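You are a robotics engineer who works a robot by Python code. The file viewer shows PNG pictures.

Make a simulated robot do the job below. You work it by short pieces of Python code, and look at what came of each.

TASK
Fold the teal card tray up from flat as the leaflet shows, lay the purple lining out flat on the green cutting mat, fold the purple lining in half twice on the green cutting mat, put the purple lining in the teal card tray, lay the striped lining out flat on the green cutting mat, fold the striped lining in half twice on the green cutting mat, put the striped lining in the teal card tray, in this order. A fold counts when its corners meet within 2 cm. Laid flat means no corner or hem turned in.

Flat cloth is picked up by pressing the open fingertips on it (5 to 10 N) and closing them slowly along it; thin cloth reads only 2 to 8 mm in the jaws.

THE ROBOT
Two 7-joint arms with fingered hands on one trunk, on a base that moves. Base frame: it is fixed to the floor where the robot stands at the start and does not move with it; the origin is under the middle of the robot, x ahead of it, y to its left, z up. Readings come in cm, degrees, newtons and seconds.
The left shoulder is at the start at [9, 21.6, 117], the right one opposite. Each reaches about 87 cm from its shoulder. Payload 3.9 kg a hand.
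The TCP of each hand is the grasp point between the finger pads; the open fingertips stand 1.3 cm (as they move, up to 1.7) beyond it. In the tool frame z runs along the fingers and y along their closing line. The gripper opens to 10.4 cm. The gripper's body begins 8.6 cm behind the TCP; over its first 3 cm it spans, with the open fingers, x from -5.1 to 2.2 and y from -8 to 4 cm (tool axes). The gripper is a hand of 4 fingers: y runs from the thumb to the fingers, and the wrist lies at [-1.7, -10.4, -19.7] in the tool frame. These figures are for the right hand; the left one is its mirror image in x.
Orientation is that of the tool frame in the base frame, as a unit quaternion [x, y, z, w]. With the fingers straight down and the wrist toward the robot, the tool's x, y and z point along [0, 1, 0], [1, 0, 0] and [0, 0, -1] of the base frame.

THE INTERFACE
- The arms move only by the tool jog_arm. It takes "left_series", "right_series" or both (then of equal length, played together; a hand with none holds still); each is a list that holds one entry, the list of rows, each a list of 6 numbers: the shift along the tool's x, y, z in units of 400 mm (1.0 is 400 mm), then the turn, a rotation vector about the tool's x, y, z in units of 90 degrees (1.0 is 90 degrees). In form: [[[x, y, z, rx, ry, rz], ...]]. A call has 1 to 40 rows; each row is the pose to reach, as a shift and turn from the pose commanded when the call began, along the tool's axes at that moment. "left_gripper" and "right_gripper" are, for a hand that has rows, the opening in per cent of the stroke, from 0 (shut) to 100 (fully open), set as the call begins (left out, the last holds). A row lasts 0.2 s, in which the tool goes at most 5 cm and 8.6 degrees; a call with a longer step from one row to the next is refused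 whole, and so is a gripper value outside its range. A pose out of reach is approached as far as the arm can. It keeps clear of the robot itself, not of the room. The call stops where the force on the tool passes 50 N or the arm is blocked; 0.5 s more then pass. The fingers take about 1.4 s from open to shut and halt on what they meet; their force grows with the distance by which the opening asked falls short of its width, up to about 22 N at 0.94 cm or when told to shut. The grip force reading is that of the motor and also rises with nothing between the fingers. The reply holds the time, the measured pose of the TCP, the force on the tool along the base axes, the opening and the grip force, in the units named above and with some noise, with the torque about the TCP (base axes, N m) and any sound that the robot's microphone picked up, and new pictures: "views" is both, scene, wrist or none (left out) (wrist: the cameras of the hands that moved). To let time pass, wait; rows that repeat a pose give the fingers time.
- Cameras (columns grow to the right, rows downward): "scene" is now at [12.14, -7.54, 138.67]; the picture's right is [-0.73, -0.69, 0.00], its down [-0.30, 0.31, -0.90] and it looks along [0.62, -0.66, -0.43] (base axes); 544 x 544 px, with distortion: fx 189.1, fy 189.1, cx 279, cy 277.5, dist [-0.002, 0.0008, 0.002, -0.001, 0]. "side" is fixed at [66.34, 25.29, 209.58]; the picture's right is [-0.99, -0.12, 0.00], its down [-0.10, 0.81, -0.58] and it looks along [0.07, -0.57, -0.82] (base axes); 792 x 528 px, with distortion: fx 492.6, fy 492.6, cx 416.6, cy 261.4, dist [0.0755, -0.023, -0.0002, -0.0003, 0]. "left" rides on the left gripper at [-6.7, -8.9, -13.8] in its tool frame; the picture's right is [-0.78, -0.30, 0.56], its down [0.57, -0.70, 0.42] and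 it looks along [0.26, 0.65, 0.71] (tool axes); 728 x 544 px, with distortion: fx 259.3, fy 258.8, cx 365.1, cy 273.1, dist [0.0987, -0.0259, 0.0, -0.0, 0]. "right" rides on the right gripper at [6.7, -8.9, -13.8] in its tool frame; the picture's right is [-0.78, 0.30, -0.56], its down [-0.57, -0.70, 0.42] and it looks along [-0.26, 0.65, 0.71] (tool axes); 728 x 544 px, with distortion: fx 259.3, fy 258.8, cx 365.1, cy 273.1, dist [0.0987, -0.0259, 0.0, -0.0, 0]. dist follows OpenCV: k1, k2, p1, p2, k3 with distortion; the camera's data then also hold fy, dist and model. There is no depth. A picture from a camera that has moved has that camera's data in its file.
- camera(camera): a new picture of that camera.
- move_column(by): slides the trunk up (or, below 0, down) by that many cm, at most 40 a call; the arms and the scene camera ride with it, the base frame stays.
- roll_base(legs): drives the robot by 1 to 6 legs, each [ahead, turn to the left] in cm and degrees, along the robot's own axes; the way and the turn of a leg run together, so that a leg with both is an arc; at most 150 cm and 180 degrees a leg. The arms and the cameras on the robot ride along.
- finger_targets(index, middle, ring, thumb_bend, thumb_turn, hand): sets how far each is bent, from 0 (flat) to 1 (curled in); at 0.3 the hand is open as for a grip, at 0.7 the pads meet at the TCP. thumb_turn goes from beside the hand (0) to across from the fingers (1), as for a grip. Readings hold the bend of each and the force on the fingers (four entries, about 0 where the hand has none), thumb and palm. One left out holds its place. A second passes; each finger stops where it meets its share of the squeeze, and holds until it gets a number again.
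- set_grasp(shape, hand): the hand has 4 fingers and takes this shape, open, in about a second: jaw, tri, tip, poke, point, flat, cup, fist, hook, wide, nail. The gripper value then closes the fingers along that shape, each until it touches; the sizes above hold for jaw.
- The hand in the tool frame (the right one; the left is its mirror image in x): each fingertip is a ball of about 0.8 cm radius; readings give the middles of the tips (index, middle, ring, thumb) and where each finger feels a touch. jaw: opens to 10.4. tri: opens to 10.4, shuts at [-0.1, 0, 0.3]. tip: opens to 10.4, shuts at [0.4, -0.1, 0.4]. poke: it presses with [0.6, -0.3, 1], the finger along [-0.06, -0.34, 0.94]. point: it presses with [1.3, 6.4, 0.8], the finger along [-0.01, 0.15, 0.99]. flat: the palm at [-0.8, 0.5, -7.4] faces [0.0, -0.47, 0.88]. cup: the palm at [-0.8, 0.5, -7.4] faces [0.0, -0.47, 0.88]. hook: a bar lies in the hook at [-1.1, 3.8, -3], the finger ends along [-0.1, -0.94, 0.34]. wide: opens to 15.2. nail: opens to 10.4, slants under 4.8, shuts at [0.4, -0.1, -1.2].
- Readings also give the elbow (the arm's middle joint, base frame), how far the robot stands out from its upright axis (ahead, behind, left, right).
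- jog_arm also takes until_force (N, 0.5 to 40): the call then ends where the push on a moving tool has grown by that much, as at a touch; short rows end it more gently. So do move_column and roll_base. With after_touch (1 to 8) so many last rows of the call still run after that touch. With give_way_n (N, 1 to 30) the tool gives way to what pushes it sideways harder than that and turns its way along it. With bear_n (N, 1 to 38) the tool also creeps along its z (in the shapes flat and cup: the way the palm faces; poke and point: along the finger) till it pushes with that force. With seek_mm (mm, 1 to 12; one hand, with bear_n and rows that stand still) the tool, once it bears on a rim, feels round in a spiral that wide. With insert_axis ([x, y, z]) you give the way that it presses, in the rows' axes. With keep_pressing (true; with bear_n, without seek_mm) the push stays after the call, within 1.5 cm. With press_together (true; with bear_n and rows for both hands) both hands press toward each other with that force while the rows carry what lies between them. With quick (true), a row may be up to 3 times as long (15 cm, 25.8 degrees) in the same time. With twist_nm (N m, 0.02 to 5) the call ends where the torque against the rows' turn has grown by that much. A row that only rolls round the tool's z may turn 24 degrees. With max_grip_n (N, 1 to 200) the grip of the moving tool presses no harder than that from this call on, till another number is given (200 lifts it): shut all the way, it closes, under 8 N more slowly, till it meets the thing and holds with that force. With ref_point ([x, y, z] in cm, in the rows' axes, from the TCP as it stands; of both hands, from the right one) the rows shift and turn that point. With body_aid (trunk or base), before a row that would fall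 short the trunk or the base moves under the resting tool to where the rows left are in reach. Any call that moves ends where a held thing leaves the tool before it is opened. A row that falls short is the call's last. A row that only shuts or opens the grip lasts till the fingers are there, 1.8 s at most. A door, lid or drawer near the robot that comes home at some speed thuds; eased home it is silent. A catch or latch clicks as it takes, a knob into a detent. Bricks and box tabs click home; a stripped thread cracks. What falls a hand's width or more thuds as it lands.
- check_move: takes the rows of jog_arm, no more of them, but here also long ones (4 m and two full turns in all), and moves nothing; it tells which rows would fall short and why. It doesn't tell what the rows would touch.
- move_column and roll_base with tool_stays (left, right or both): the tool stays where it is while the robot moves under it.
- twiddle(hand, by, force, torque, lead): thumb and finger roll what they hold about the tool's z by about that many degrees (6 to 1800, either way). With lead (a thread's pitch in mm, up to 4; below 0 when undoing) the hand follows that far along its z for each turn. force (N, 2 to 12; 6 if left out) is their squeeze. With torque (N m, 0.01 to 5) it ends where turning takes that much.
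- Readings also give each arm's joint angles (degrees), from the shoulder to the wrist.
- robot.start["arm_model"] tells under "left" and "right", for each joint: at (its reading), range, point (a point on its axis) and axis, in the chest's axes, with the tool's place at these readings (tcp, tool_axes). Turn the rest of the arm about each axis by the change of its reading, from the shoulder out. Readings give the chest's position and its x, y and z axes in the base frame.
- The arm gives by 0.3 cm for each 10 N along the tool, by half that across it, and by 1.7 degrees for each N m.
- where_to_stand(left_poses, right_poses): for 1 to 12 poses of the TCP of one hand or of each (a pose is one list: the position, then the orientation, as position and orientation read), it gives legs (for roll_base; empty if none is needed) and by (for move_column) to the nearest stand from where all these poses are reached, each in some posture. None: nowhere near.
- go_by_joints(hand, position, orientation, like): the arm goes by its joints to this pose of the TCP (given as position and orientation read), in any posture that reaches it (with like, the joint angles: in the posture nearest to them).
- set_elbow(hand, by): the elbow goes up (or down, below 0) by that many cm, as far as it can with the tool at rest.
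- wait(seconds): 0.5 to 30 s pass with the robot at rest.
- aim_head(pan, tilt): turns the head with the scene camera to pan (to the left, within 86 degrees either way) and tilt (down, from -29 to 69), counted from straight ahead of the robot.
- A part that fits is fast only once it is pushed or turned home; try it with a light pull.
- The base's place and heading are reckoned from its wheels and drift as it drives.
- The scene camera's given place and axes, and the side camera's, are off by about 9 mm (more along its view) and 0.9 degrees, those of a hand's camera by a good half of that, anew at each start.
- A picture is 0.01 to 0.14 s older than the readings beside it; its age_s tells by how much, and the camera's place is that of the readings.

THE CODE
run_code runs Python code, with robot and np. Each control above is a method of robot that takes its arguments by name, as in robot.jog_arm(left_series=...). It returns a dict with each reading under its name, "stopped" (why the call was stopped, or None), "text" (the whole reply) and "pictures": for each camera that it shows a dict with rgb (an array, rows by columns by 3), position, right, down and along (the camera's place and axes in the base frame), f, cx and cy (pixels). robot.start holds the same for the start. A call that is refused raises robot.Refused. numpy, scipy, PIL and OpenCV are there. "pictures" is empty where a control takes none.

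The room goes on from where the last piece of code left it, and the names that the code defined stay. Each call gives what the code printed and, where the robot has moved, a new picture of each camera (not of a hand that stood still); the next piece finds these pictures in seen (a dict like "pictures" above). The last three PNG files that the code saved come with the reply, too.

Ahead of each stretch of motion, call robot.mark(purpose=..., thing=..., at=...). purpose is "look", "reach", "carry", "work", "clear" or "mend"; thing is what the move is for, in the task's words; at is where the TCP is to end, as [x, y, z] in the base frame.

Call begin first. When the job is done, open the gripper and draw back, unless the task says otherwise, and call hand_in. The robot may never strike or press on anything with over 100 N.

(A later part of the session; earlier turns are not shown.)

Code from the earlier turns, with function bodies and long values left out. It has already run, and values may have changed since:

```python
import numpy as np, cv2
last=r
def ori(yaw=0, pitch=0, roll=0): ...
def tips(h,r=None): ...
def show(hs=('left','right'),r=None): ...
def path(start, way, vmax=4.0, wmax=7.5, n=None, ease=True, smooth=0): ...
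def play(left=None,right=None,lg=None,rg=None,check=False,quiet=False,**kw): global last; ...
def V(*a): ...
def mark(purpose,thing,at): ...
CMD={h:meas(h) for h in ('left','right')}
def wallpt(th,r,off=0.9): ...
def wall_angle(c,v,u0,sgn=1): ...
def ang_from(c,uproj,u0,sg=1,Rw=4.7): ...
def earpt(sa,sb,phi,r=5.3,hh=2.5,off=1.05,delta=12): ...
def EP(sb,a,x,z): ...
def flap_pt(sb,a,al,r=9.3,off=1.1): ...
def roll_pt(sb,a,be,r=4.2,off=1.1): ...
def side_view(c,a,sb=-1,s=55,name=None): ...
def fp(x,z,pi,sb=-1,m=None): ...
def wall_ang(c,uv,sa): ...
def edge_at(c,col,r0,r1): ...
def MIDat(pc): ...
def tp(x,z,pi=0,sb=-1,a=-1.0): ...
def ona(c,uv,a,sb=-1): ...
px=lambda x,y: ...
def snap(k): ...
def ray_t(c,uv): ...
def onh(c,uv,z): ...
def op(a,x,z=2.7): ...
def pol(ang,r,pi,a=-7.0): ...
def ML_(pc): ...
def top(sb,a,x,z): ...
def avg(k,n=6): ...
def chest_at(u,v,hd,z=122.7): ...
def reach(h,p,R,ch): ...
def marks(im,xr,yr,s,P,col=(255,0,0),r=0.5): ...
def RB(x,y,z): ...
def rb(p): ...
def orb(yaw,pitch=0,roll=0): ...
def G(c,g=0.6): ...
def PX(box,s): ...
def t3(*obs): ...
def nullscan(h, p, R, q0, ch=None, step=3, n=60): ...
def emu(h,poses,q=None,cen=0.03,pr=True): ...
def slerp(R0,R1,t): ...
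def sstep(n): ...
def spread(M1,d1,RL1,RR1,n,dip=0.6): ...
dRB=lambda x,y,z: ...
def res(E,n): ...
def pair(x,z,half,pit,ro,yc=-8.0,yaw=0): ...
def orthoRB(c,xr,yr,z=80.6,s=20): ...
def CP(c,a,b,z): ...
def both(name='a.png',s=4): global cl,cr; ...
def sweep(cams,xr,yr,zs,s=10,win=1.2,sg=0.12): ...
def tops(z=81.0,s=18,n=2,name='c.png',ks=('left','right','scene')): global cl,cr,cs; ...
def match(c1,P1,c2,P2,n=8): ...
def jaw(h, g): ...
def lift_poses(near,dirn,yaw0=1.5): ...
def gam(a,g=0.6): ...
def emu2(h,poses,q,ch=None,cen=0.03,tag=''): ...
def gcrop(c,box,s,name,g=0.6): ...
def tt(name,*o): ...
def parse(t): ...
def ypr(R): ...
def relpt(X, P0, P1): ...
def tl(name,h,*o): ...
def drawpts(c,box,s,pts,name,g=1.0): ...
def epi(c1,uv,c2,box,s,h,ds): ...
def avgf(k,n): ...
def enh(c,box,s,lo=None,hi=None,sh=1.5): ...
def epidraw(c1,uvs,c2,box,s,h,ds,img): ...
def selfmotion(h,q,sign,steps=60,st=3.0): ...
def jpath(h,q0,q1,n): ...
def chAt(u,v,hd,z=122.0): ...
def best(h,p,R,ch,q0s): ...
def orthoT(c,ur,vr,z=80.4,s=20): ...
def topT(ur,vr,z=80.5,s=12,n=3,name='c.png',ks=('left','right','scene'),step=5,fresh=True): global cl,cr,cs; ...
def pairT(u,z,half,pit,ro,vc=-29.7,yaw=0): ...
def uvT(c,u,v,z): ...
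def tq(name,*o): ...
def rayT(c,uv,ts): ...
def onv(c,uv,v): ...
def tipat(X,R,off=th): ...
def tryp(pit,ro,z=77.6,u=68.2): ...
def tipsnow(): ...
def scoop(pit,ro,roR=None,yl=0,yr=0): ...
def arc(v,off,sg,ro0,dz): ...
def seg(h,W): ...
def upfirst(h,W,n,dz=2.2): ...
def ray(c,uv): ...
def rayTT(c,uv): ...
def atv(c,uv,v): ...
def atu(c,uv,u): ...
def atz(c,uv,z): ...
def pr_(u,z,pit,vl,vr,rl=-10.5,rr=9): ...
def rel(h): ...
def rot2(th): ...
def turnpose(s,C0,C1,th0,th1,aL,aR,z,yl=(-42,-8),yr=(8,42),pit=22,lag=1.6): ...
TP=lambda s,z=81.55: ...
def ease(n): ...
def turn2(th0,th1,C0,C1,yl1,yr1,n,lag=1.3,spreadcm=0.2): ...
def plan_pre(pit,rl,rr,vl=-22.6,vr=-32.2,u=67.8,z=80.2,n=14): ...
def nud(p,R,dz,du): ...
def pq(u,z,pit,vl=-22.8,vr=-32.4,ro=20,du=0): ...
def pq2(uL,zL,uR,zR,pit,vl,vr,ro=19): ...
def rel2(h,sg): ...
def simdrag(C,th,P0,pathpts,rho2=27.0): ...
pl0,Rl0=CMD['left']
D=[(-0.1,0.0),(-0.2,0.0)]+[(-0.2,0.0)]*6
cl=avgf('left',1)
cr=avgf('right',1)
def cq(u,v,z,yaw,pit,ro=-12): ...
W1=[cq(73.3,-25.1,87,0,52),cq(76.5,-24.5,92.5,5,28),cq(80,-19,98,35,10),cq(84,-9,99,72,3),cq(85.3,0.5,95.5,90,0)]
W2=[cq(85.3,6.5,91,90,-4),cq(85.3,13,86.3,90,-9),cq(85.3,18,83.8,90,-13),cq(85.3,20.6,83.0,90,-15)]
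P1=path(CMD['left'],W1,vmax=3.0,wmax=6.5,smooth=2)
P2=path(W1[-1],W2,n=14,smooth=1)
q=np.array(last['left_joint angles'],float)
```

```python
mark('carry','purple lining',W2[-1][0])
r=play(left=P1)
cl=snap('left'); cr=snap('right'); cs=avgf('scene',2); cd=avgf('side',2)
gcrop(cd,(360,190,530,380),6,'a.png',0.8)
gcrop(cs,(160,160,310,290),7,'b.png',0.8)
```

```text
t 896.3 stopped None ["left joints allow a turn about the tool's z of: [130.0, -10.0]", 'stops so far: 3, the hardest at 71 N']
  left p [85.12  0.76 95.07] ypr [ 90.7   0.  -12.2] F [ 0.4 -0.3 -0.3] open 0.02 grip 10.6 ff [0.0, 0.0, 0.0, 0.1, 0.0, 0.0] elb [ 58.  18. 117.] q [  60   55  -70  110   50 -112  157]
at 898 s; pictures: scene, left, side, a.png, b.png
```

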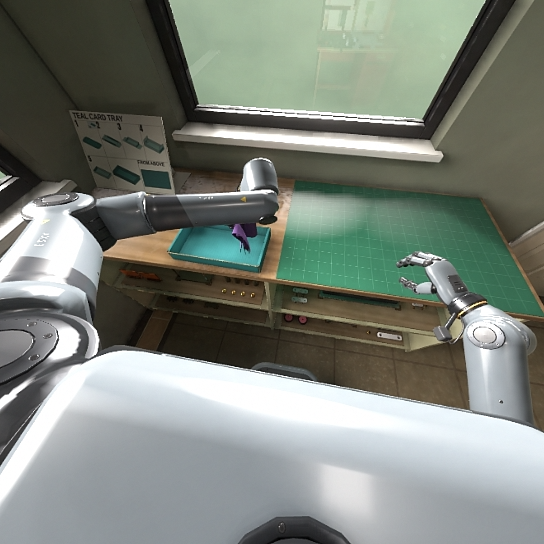

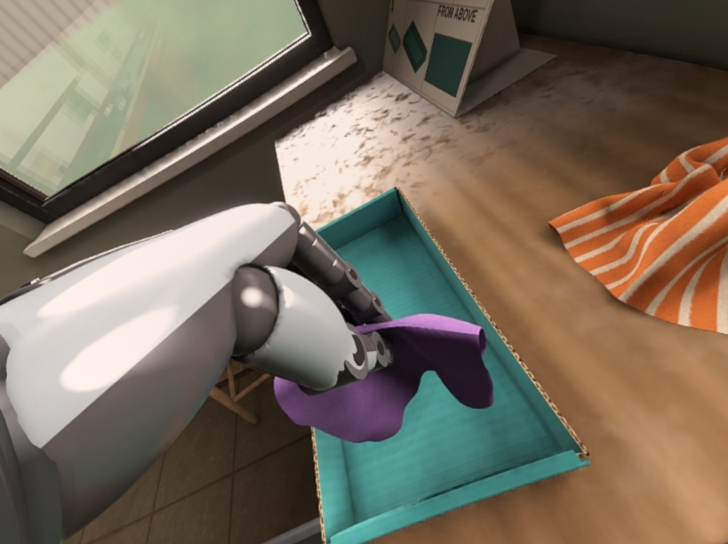

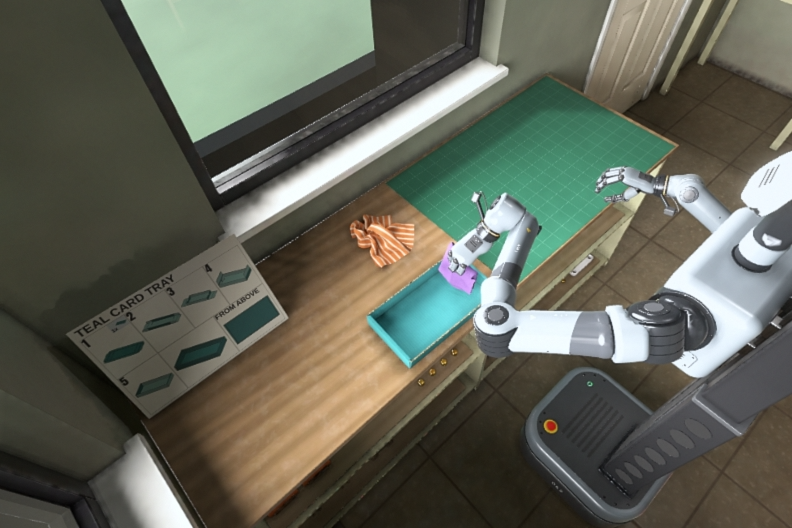

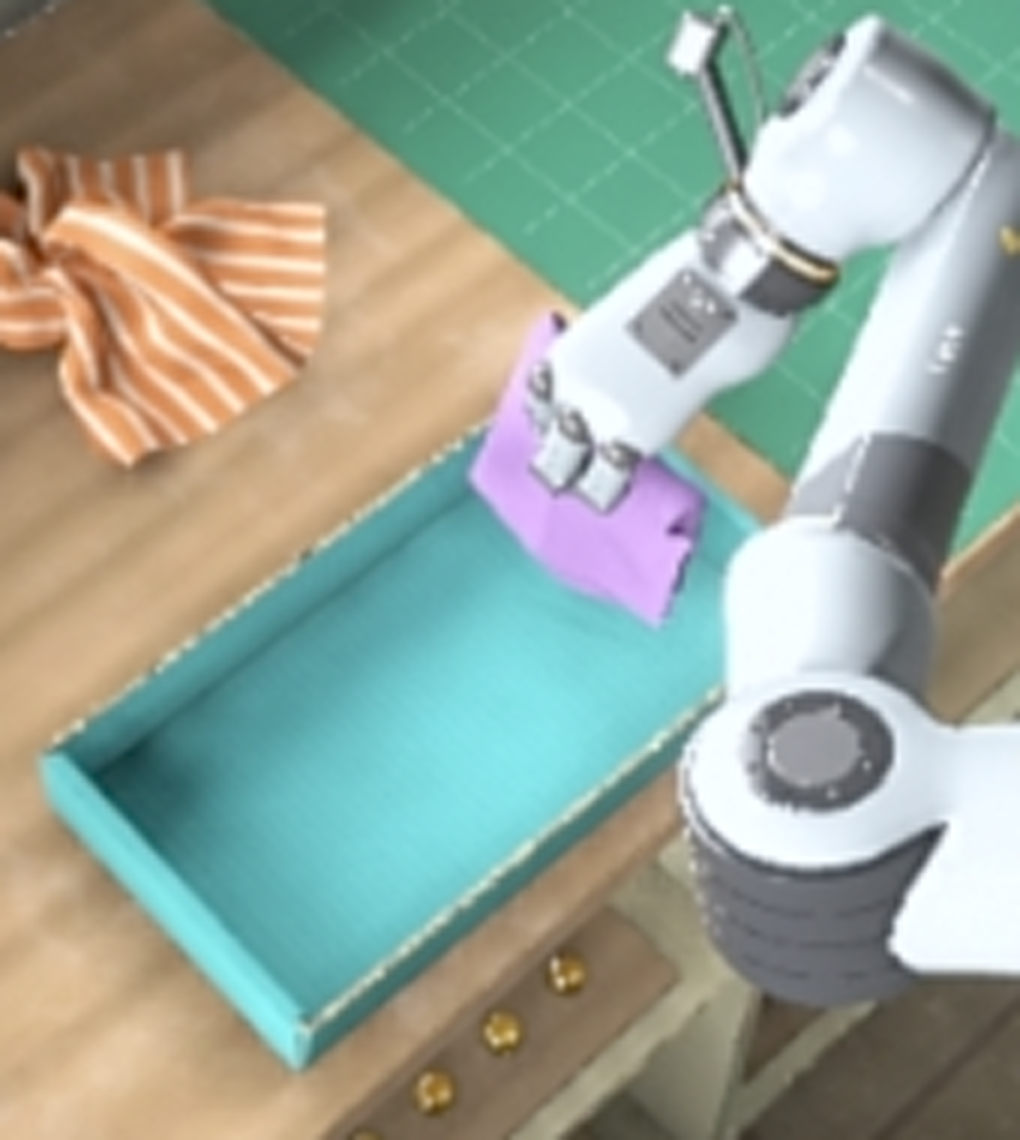

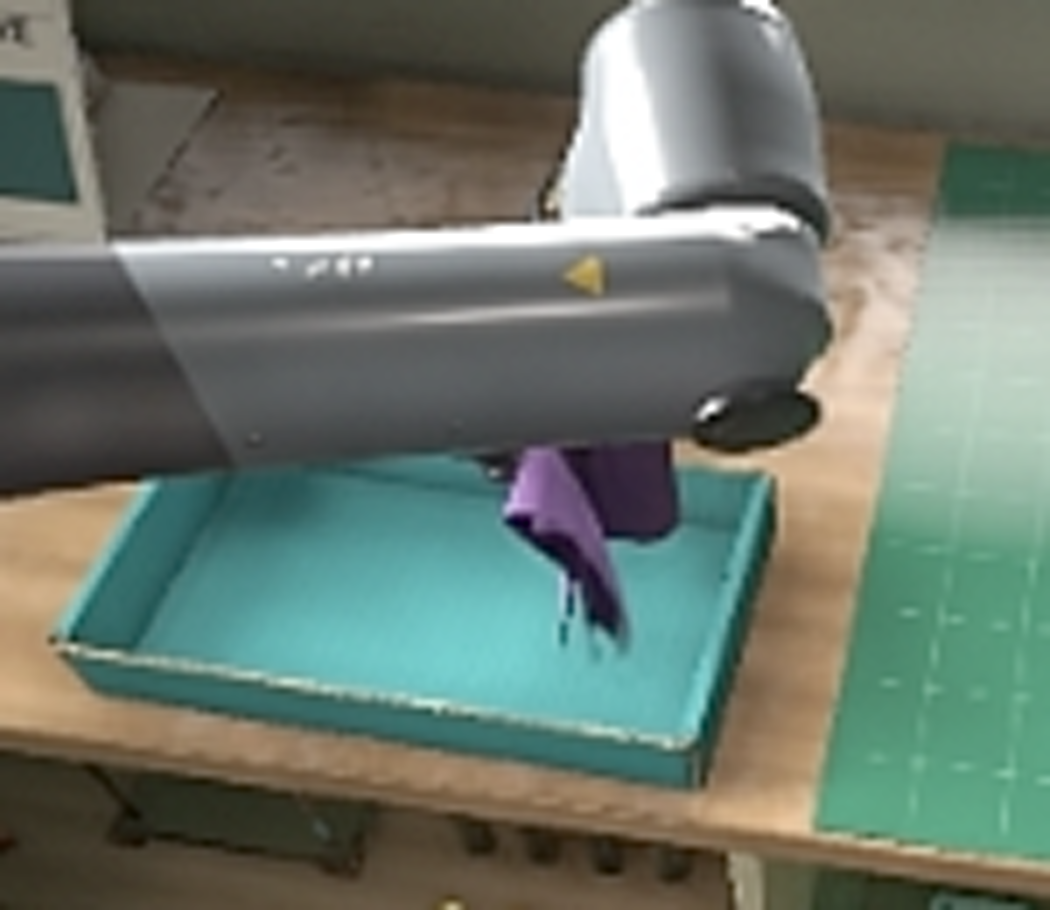

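```python
W2=[cq(85.4,2.0,92.2,90,-2),cq(85.4,5.5,90.2,90,-4),cq(85.4,11,87.6,90,-8),cq(85.4,15.5,85.6,90,-12)]
P2=path(CMD['left'],W2,n=12,smooth=1)
P3=path(W2[-1],[cq(85.4,18.5,84.2,90,-14),cq(85.4,20.6,83.3,90,-15)],n=5)
r=play(left=P2+P3,check=True,quiet=True)
if 'every row' in r['text']:
    r=play(left=P2,max_grip_n=8.5)
    cl=snap('left'); cs=snap('scene'); cd=avgf('side',2)
    gcrop(cd,(360,240,510,380),7,'a.png',0.8)
    gcrop(cl,(230,250,530,544),3,'b.png',0.8)
```

```text
every row is in reach
left fingertips at the last pose, as now bent (base frame): [[79.4, -39.3, 82.5], [77.9, -38.3, 82.3], [76.3, -37.3, 82.4], [77.7, -40.0, 82.9]]
t 900.4 stopped None ["left joints allow a turn about the tool's z of: [360.0, -50.0]", 'stops so far: 3, the hardest at 71 N']
  left p [85.3  15.62 85.22] ypr [ 90.4 -12.  -12.2] F [ 0.  -0.4  0.5] open 0.02 grip 8.2 ff [0.0, 0.1, 0.0, 0.0, 0.0, 0.1] elb [ 50.  25. 117.] q [ 44  73 -69 103  49 -79 146]
at 900 s; pictures: scene, left, side, a.png, b.png
```

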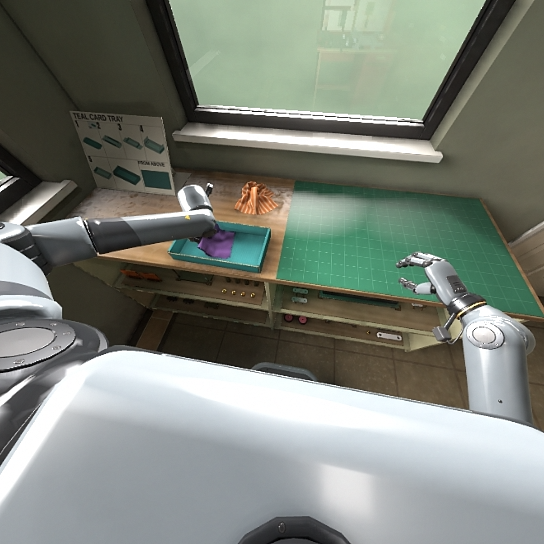

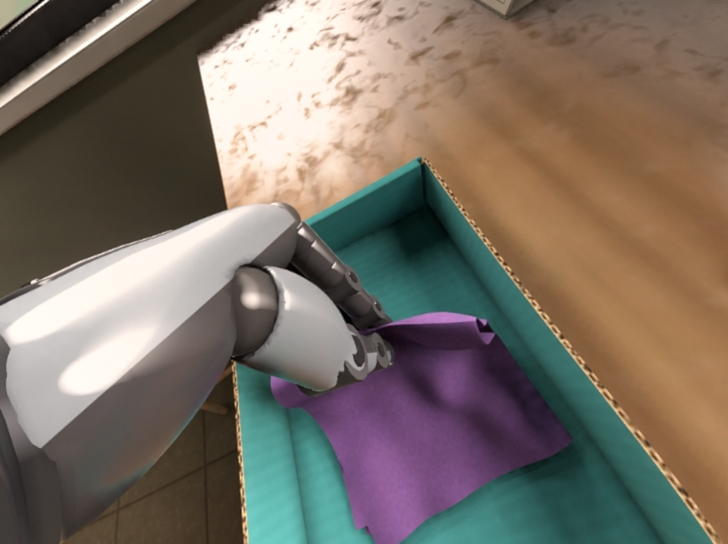

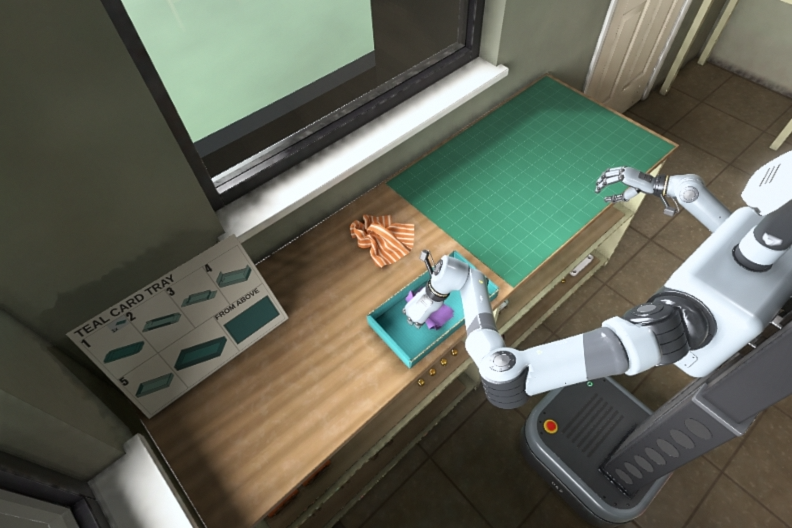

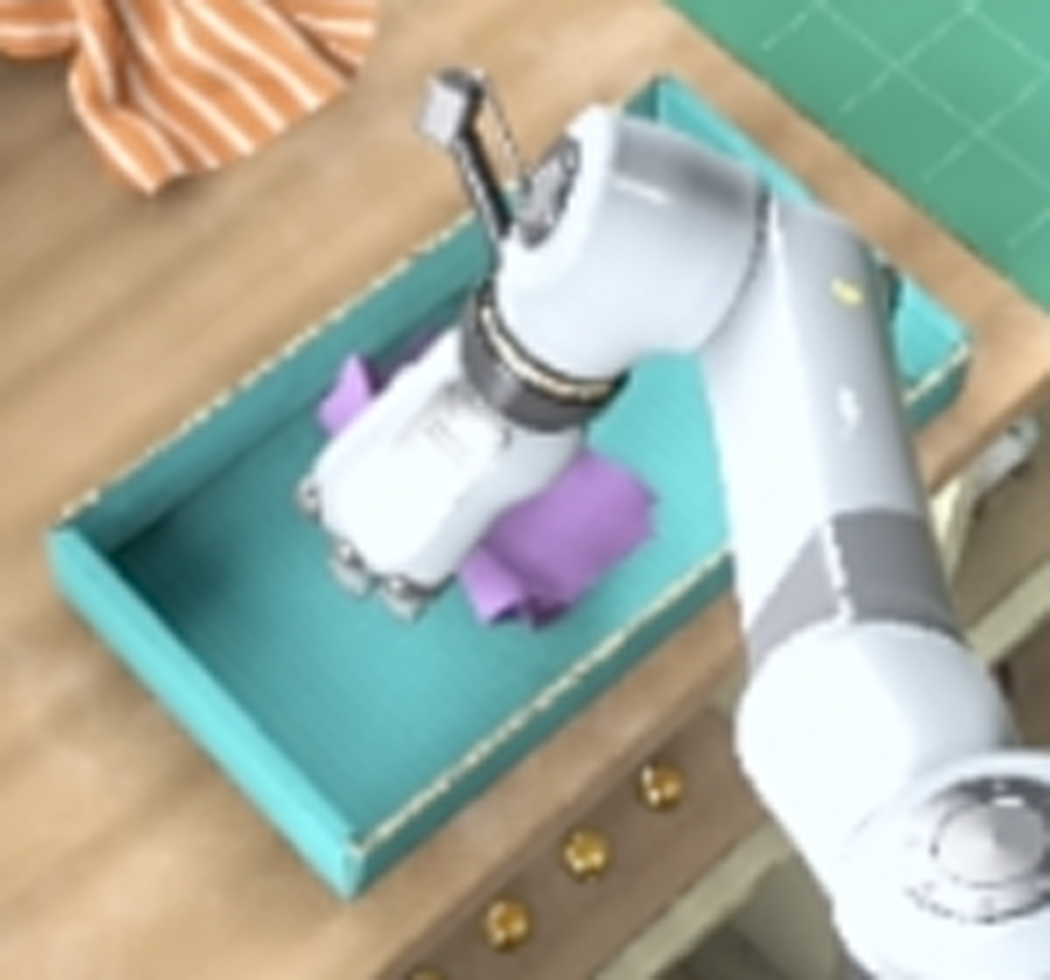

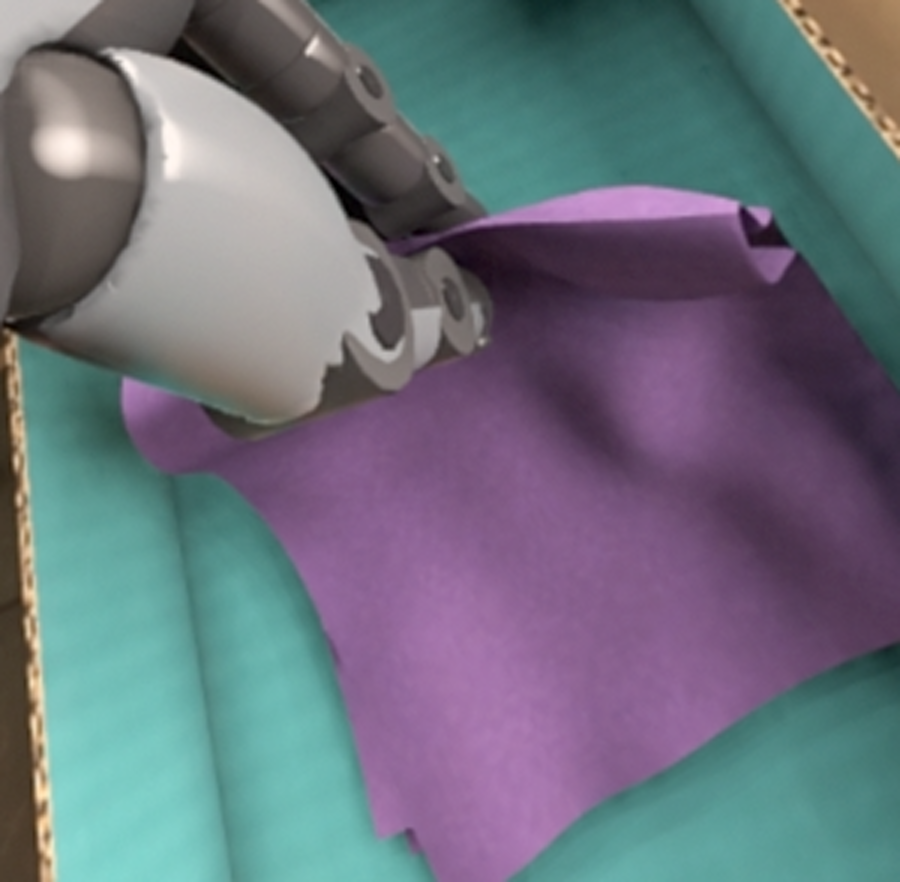

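```python
P3=path(CMD['left'],[cq(85.4,18.3,84.1,90,-15),cq(85.4,20.3,83.1,90,-18)],n=6,smooth=1)
r=play(left=P3)
print(tips('left'))
topT((72,98),(-2,30),z=80.6,s=16,n=1,name='c.png',ks=('left','scene'))
cd=avgf('side',2); gcrop(cd,(360,240,510,380),7,'a.png',0.8)
```

```text
t 901.9 stopped None ["left joints allow a turn about the tool's z of: [170.0, -90.0]", 'stops so far: 3, the hardest at 71 N']
  left p [85.14 20.43 82.75] ypr [ 90.4 -18.  -12.1] F [-0.6 -0.4 -0.6] open 0.02 grip 8.5 ff [0.0, 0.1, 0.1, 0.1, 0.0, 0.1] elb [ 48.  26. 117.] q [ 40  75 -66  96  54 -68 138]
[[85.93 20.5  82.48]
 [84.22 20.51 82.  ]
 [82.29 20.31 82.21]
 [85.14 18.98 82.74]]
at 902 s; pictures: scene, left, side, c.png, a.png
```

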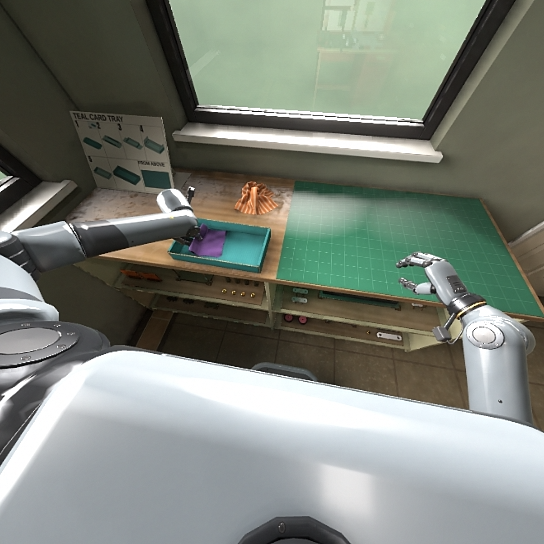

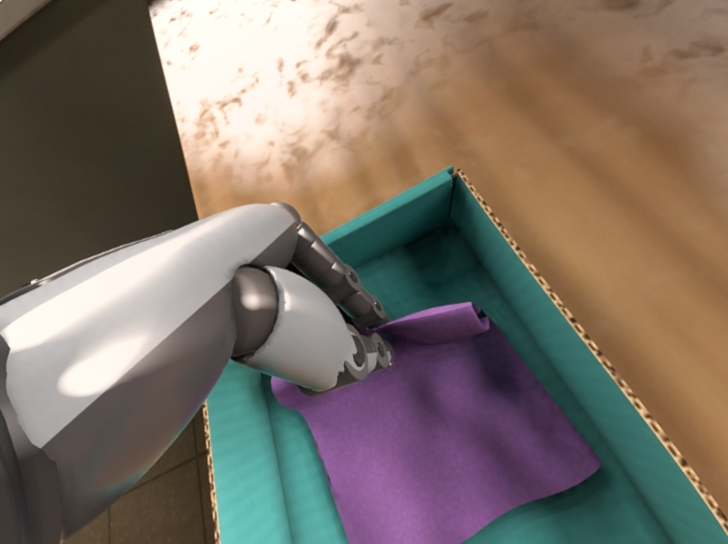

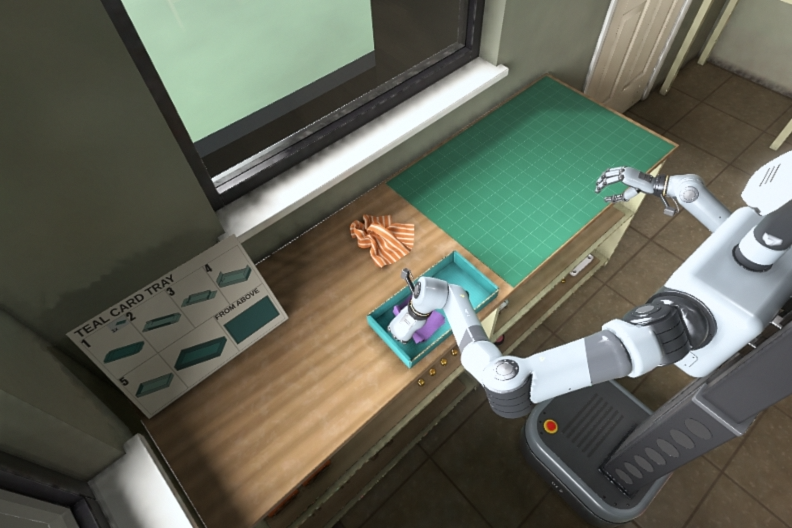

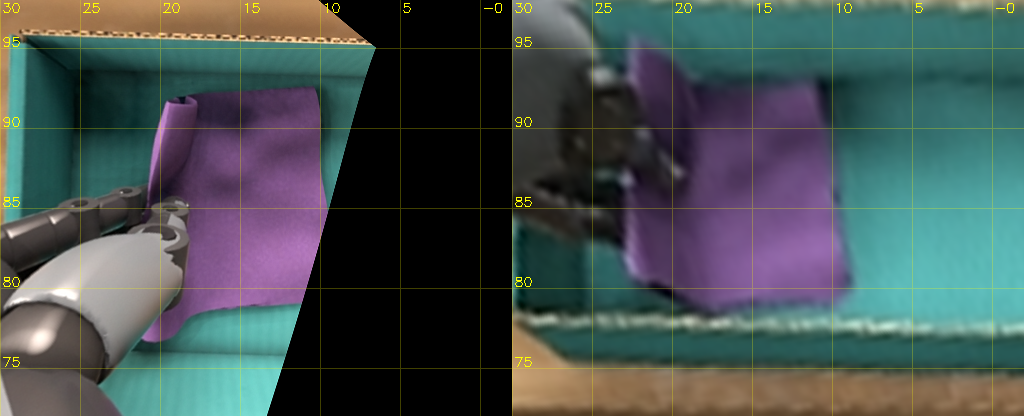

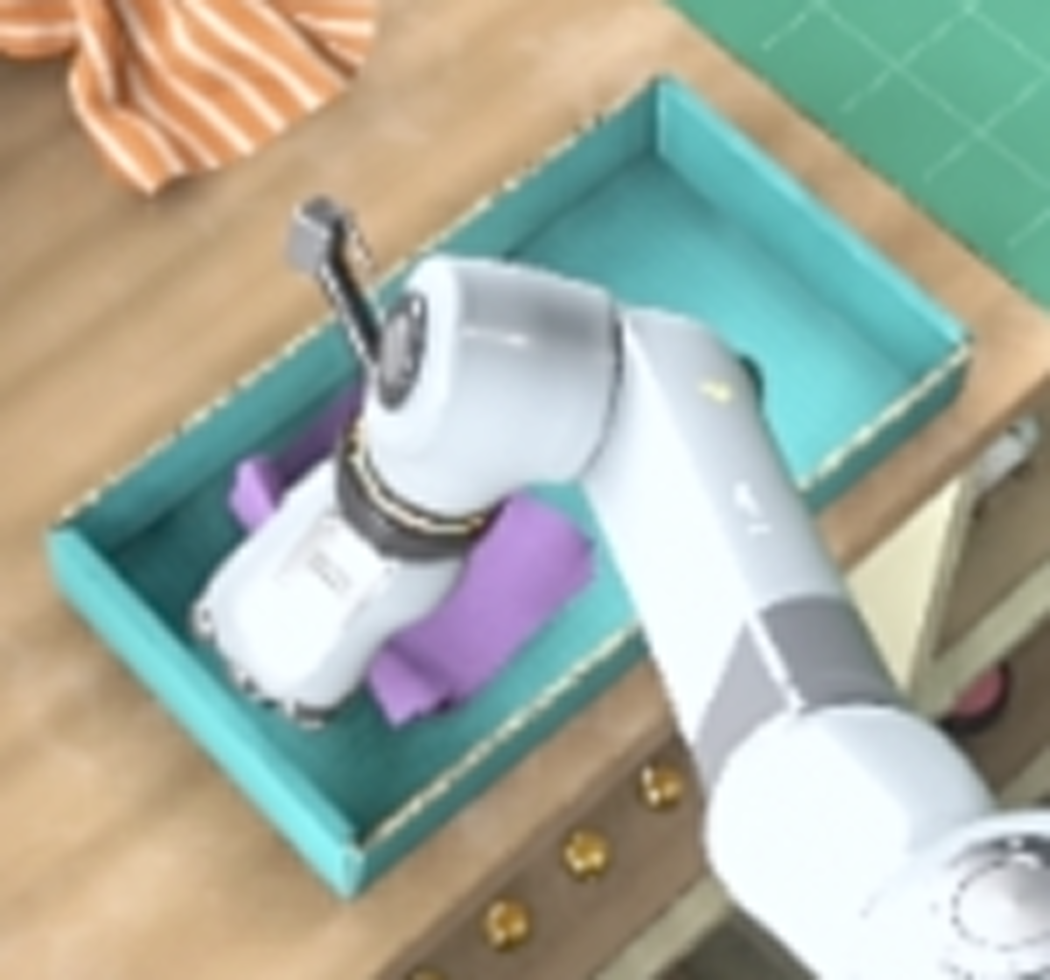

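```python
import inspect
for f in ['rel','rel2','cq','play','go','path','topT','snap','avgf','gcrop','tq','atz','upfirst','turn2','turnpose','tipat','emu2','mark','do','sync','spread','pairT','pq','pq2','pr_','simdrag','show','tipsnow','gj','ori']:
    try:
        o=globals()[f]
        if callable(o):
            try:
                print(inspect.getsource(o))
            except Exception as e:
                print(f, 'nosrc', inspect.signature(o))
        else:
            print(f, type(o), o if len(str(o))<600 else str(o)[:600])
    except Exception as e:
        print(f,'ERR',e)
show()
```

```text
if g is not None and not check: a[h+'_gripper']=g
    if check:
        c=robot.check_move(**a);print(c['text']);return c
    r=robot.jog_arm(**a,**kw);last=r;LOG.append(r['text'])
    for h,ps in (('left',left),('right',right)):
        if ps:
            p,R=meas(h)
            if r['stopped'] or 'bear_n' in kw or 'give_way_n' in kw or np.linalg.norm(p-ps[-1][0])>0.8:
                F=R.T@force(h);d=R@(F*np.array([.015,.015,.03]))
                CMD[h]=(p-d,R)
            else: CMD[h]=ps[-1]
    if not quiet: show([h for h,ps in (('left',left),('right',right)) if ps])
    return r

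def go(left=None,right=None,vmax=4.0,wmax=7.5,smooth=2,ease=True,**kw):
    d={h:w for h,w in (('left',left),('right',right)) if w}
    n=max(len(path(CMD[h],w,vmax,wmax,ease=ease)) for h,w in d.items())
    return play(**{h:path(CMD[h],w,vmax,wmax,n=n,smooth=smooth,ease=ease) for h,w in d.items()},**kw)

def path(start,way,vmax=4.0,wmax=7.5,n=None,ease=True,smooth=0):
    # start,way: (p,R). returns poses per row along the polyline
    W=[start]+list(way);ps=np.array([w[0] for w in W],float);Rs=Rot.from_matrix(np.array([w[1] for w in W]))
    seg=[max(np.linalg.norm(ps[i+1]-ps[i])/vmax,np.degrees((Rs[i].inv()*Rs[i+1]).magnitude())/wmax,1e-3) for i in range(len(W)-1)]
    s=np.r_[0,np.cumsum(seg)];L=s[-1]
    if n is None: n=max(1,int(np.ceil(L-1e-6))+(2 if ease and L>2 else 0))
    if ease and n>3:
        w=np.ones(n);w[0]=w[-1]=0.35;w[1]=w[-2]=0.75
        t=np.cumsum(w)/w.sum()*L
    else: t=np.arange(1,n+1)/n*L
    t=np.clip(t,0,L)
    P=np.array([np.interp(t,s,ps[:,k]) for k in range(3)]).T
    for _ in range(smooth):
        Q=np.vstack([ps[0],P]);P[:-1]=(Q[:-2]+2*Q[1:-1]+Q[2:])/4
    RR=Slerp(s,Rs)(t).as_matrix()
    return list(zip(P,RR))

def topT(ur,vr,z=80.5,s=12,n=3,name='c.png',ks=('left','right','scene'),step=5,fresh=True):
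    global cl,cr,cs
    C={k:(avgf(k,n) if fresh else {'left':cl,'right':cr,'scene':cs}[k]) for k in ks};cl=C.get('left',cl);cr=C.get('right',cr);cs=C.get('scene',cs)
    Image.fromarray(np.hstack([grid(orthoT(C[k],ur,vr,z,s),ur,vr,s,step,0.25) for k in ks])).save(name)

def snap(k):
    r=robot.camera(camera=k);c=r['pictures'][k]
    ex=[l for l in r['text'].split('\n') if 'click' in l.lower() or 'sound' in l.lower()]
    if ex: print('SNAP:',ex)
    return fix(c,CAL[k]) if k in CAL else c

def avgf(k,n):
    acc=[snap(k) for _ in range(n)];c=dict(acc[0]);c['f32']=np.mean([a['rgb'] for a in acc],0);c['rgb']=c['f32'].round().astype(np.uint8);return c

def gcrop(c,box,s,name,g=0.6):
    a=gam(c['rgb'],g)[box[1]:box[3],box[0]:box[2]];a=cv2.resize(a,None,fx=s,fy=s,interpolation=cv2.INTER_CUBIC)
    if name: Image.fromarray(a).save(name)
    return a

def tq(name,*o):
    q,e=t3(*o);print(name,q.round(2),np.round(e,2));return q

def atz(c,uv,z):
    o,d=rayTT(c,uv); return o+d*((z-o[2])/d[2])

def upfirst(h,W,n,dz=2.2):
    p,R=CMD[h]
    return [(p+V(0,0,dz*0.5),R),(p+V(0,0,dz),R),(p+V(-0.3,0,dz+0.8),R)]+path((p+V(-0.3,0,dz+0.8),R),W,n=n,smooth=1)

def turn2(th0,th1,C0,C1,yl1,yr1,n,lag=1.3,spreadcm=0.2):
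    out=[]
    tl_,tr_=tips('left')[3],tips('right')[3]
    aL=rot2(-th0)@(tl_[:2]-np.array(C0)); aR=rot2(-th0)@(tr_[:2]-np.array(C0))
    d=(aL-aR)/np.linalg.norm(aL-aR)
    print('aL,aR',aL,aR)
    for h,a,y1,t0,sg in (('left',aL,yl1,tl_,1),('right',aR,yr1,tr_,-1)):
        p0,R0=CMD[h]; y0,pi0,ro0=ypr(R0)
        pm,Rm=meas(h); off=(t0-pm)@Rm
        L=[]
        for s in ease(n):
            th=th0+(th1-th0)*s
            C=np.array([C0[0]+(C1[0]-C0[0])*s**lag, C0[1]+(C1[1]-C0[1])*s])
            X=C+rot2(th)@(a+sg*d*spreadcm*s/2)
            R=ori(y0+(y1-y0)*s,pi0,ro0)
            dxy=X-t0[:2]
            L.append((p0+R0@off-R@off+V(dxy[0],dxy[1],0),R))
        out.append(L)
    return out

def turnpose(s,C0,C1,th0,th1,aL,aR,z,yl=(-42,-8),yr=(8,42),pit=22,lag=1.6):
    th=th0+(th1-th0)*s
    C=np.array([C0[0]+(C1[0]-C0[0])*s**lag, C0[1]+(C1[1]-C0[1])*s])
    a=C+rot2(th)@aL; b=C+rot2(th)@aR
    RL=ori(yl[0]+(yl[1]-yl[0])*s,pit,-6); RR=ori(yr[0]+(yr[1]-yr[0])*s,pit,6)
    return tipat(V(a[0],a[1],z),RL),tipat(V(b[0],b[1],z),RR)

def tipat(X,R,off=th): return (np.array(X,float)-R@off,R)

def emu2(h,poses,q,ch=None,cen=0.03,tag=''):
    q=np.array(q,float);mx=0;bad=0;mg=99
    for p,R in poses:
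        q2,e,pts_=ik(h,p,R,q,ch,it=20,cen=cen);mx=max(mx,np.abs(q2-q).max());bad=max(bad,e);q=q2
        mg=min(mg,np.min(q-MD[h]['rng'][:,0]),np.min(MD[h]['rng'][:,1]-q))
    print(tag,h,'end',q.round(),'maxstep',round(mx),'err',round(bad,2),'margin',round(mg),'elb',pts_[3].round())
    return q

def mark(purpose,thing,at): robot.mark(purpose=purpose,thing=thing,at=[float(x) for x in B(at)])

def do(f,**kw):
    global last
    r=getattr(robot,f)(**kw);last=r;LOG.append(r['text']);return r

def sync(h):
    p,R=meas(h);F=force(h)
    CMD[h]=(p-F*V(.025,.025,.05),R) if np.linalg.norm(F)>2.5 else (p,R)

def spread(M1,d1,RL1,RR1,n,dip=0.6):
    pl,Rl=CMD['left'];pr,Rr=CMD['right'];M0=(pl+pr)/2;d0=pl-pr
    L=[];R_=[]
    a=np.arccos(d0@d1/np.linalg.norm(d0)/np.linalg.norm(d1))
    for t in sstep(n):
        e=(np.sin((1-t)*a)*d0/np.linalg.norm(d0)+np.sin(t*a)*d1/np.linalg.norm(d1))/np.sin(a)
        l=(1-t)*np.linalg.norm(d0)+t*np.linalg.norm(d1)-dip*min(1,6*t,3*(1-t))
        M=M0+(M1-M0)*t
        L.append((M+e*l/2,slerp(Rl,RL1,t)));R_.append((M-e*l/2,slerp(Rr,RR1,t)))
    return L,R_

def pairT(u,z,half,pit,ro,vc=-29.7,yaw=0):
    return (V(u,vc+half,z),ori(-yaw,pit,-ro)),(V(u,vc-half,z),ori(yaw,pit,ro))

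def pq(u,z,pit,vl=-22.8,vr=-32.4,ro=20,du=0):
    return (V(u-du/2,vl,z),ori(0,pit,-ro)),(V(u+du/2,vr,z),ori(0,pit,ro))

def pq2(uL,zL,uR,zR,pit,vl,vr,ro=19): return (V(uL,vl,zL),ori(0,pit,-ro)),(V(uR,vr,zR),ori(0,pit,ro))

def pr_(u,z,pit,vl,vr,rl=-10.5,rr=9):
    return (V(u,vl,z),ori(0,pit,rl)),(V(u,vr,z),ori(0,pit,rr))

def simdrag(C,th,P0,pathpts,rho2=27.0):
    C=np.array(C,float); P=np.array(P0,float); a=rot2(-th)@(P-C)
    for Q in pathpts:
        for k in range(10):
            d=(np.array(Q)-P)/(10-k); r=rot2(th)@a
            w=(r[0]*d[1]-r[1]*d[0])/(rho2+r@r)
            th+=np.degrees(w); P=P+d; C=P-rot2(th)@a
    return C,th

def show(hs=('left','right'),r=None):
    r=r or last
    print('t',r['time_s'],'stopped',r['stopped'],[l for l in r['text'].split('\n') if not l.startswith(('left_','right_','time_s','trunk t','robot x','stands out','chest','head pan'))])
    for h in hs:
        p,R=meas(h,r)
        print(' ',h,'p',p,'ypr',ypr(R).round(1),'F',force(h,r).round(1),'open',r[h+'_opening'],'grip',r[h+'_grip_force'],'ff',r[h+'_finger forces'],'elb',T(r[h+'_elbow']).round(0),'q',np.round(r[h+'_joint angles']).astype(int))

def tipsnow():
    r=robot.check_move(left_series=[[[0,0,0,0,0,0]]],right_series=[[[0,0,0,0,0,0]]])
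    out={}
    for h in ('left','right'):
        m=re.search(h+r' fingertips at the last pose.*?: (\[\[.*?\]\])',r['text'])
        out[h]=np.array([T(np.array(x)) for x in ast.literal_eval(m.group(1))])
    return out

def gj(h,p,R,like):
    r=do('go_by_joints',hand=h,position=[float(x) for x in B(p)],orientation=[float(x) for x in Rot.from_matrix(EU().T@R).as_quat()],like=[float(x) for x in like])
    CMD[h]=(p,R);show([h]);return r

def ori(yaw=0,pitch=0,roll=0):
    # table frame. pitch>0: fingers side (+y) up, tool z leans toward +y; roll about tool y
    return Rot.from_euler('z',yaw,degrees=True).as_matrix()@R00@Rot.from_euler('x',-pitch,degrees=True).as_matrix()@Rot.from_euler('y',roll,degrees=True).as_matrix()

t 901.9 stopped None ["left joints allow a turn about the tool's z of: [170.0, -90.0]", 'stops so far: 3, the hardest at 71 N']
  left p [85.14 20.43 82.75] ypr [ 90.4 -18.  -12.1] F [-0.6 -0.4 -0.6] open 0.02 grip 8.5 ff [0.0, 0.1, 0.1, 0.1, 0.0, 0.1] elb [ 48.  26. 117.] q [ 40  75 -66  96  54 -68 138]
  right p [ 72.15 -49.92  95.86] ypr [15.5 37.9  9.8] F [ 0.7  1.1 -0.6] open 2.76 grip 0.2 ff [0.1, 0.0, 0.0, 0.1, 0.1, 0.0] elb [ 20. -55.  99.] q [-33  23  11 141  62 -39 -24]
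at 902 s; pictures: none, as the robot has not moved
```

```python
cl=avgf('left',3);cs=avgf('scene',3);cd=avgf('side',3)
gcrop(cl,(0,0,728,544),1.5,'a.png',0.7)
gcrop(cs,(120,100,420,400),3.5,'b.png',0.7)
gcrop(cd,(0,0,792,528),1.5,'c.png',0.7)
print(tipsnow())
```

```text
{'left': array([[86.02, 20.44, 82.5 ],
       [84.32, 20.45, 82.  ],
       [82.45, 20.18, 82.2 ],
       [85.26, 19.02, 82.8 ]]), 'right': array([[ 73.57, -48.67,  97.  ],
       [ 74.34, -50.51,  96.7 ],
       [ 74.81, -52.47,  96.7 ],
       [ 70.58, -50.4 ,  94.3 ]])}
at 902 s; pictures: scene, side, a.png, b.png, c.png
```

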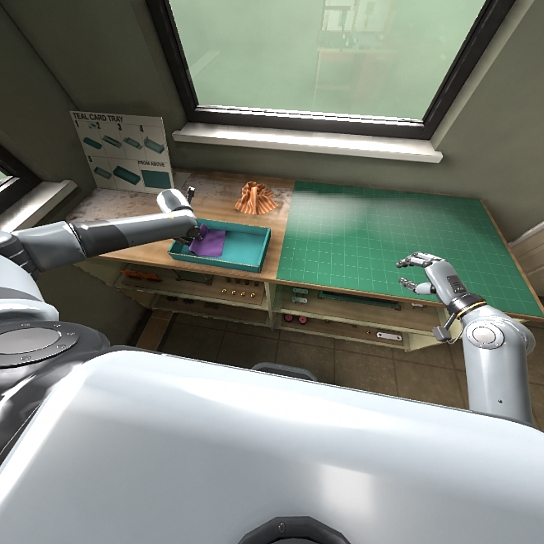

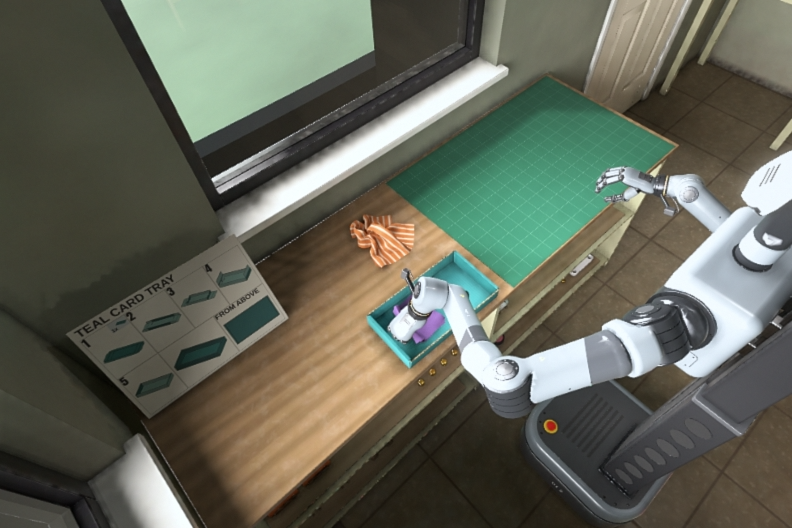

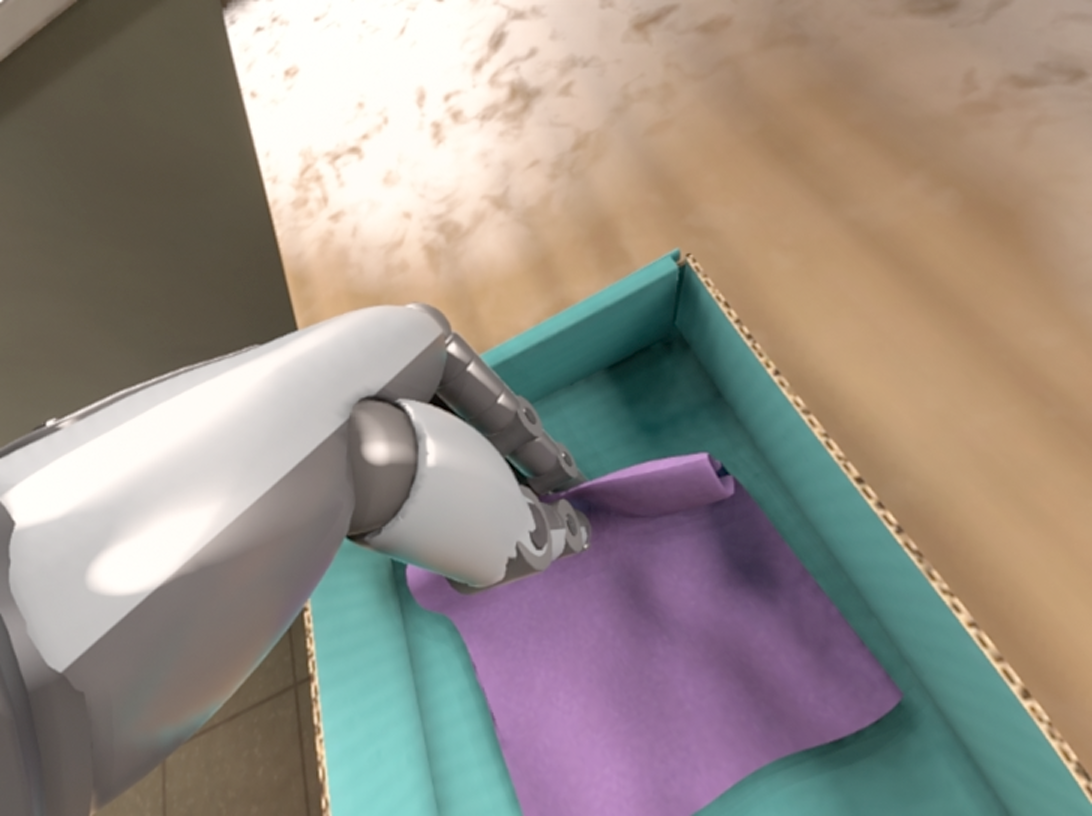

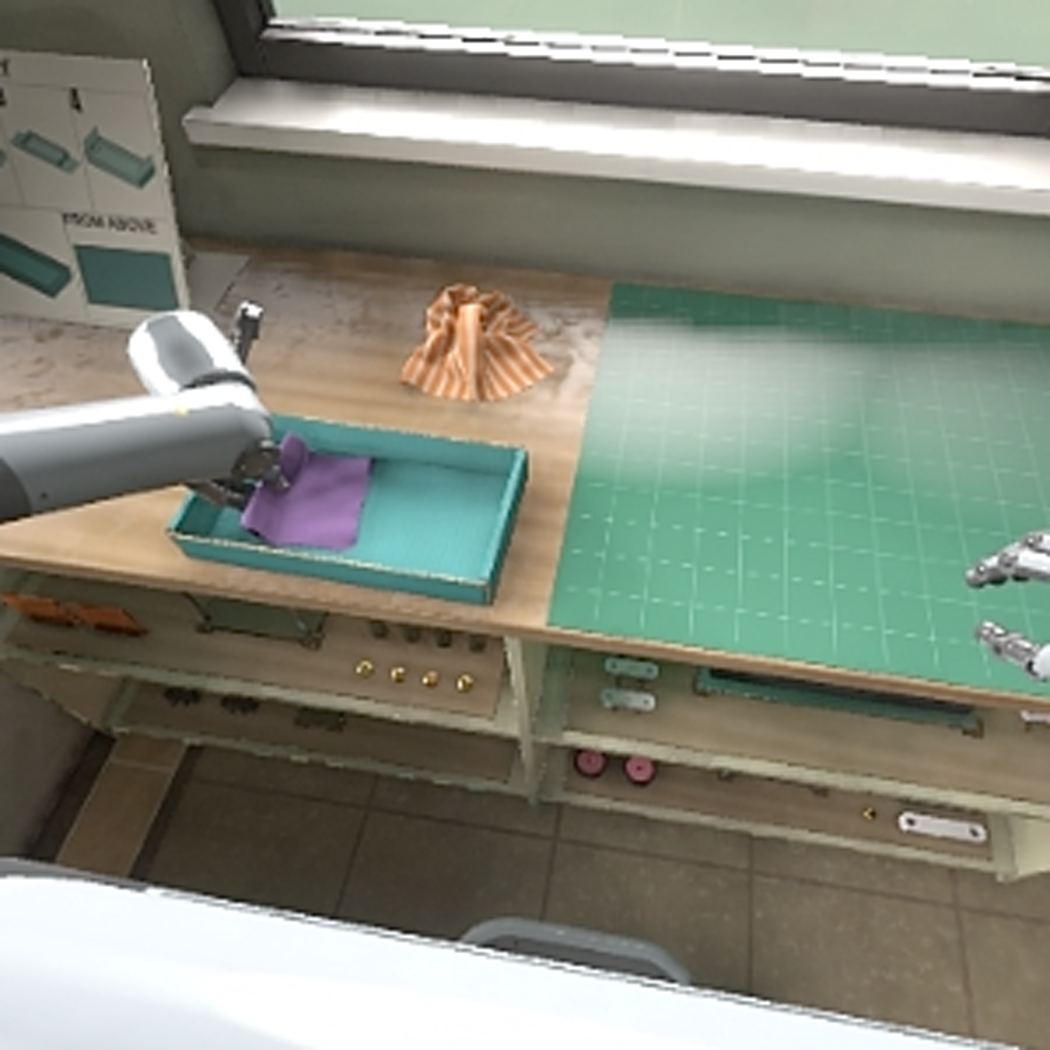

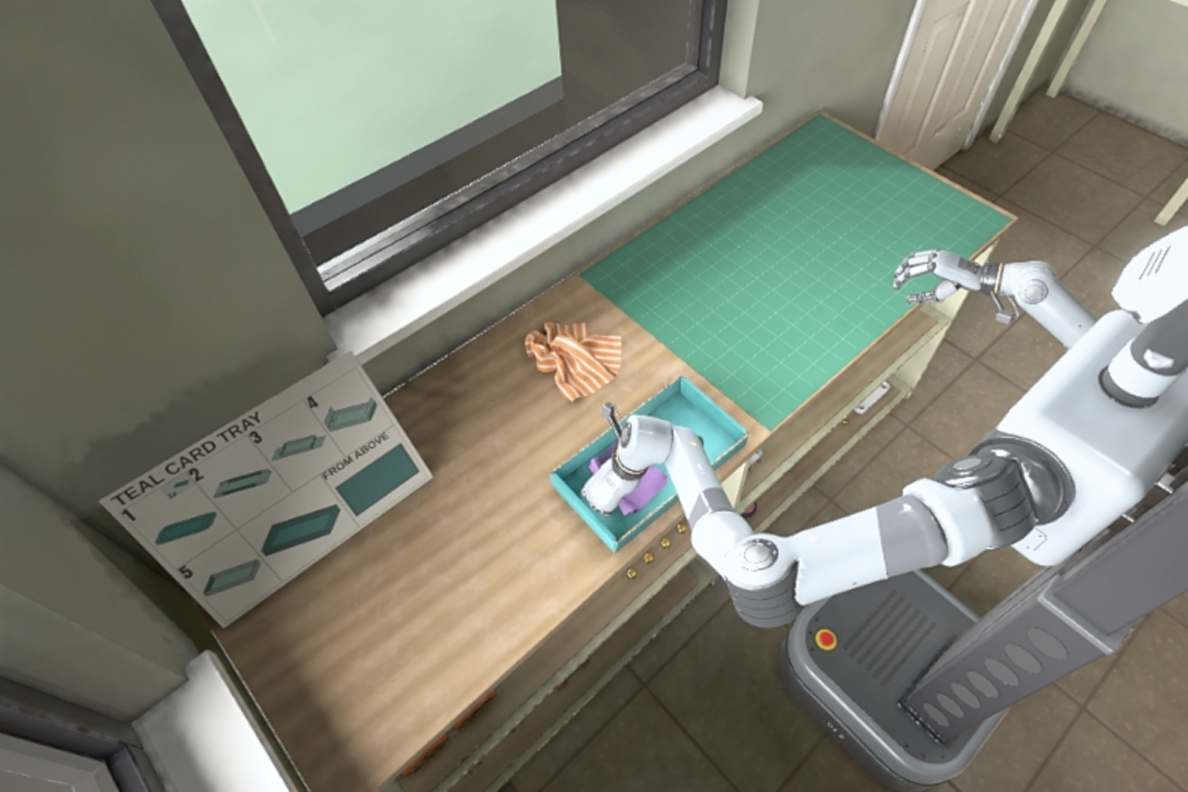

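```python
p,R=CMD['left']
D=[(0.2,0.05),(0.45,0.2),(0.7,0.5),(0.9,0.9),(1.1,1.4),(1.5,2.3),(1.9,4),(2.0,6),(1.8,8),(1.5,9.2)]
L=[(p+V(0,a,b),R) for a,b in D]
mark('clear','purple lining',L[-1][0])
play(left=L,lg=26)
cl=avgf('left',3);cs=avgf('scene',3);cd=avgf('side',3)
gcrop(cl,(150,150,728,544),2,'a.png',0.7)
gcrop(cs,(150,180,300,290),7,'b.png',0.7)
```

```text
t 904.5 stopped None ["left joints allow a turn about the tool's z of: [190.0, -70.0]", 'stops so far: 3, the hardest at 71 N']
  left p [85.21 21.96 92.04] ypr [ 90.6 -18.  -12.2] F [-0.3 -0.7 -0.2] open 2.74 grip 0.0 ff [0.0, 0.0, 0.0, 0.0, 0.0, 0.0] elb [ 46.  27. 122.] q [ 45  84 -62 104  63 -74 133]
at 905 s; pictures: scene, left, side, a.png, b.png
```

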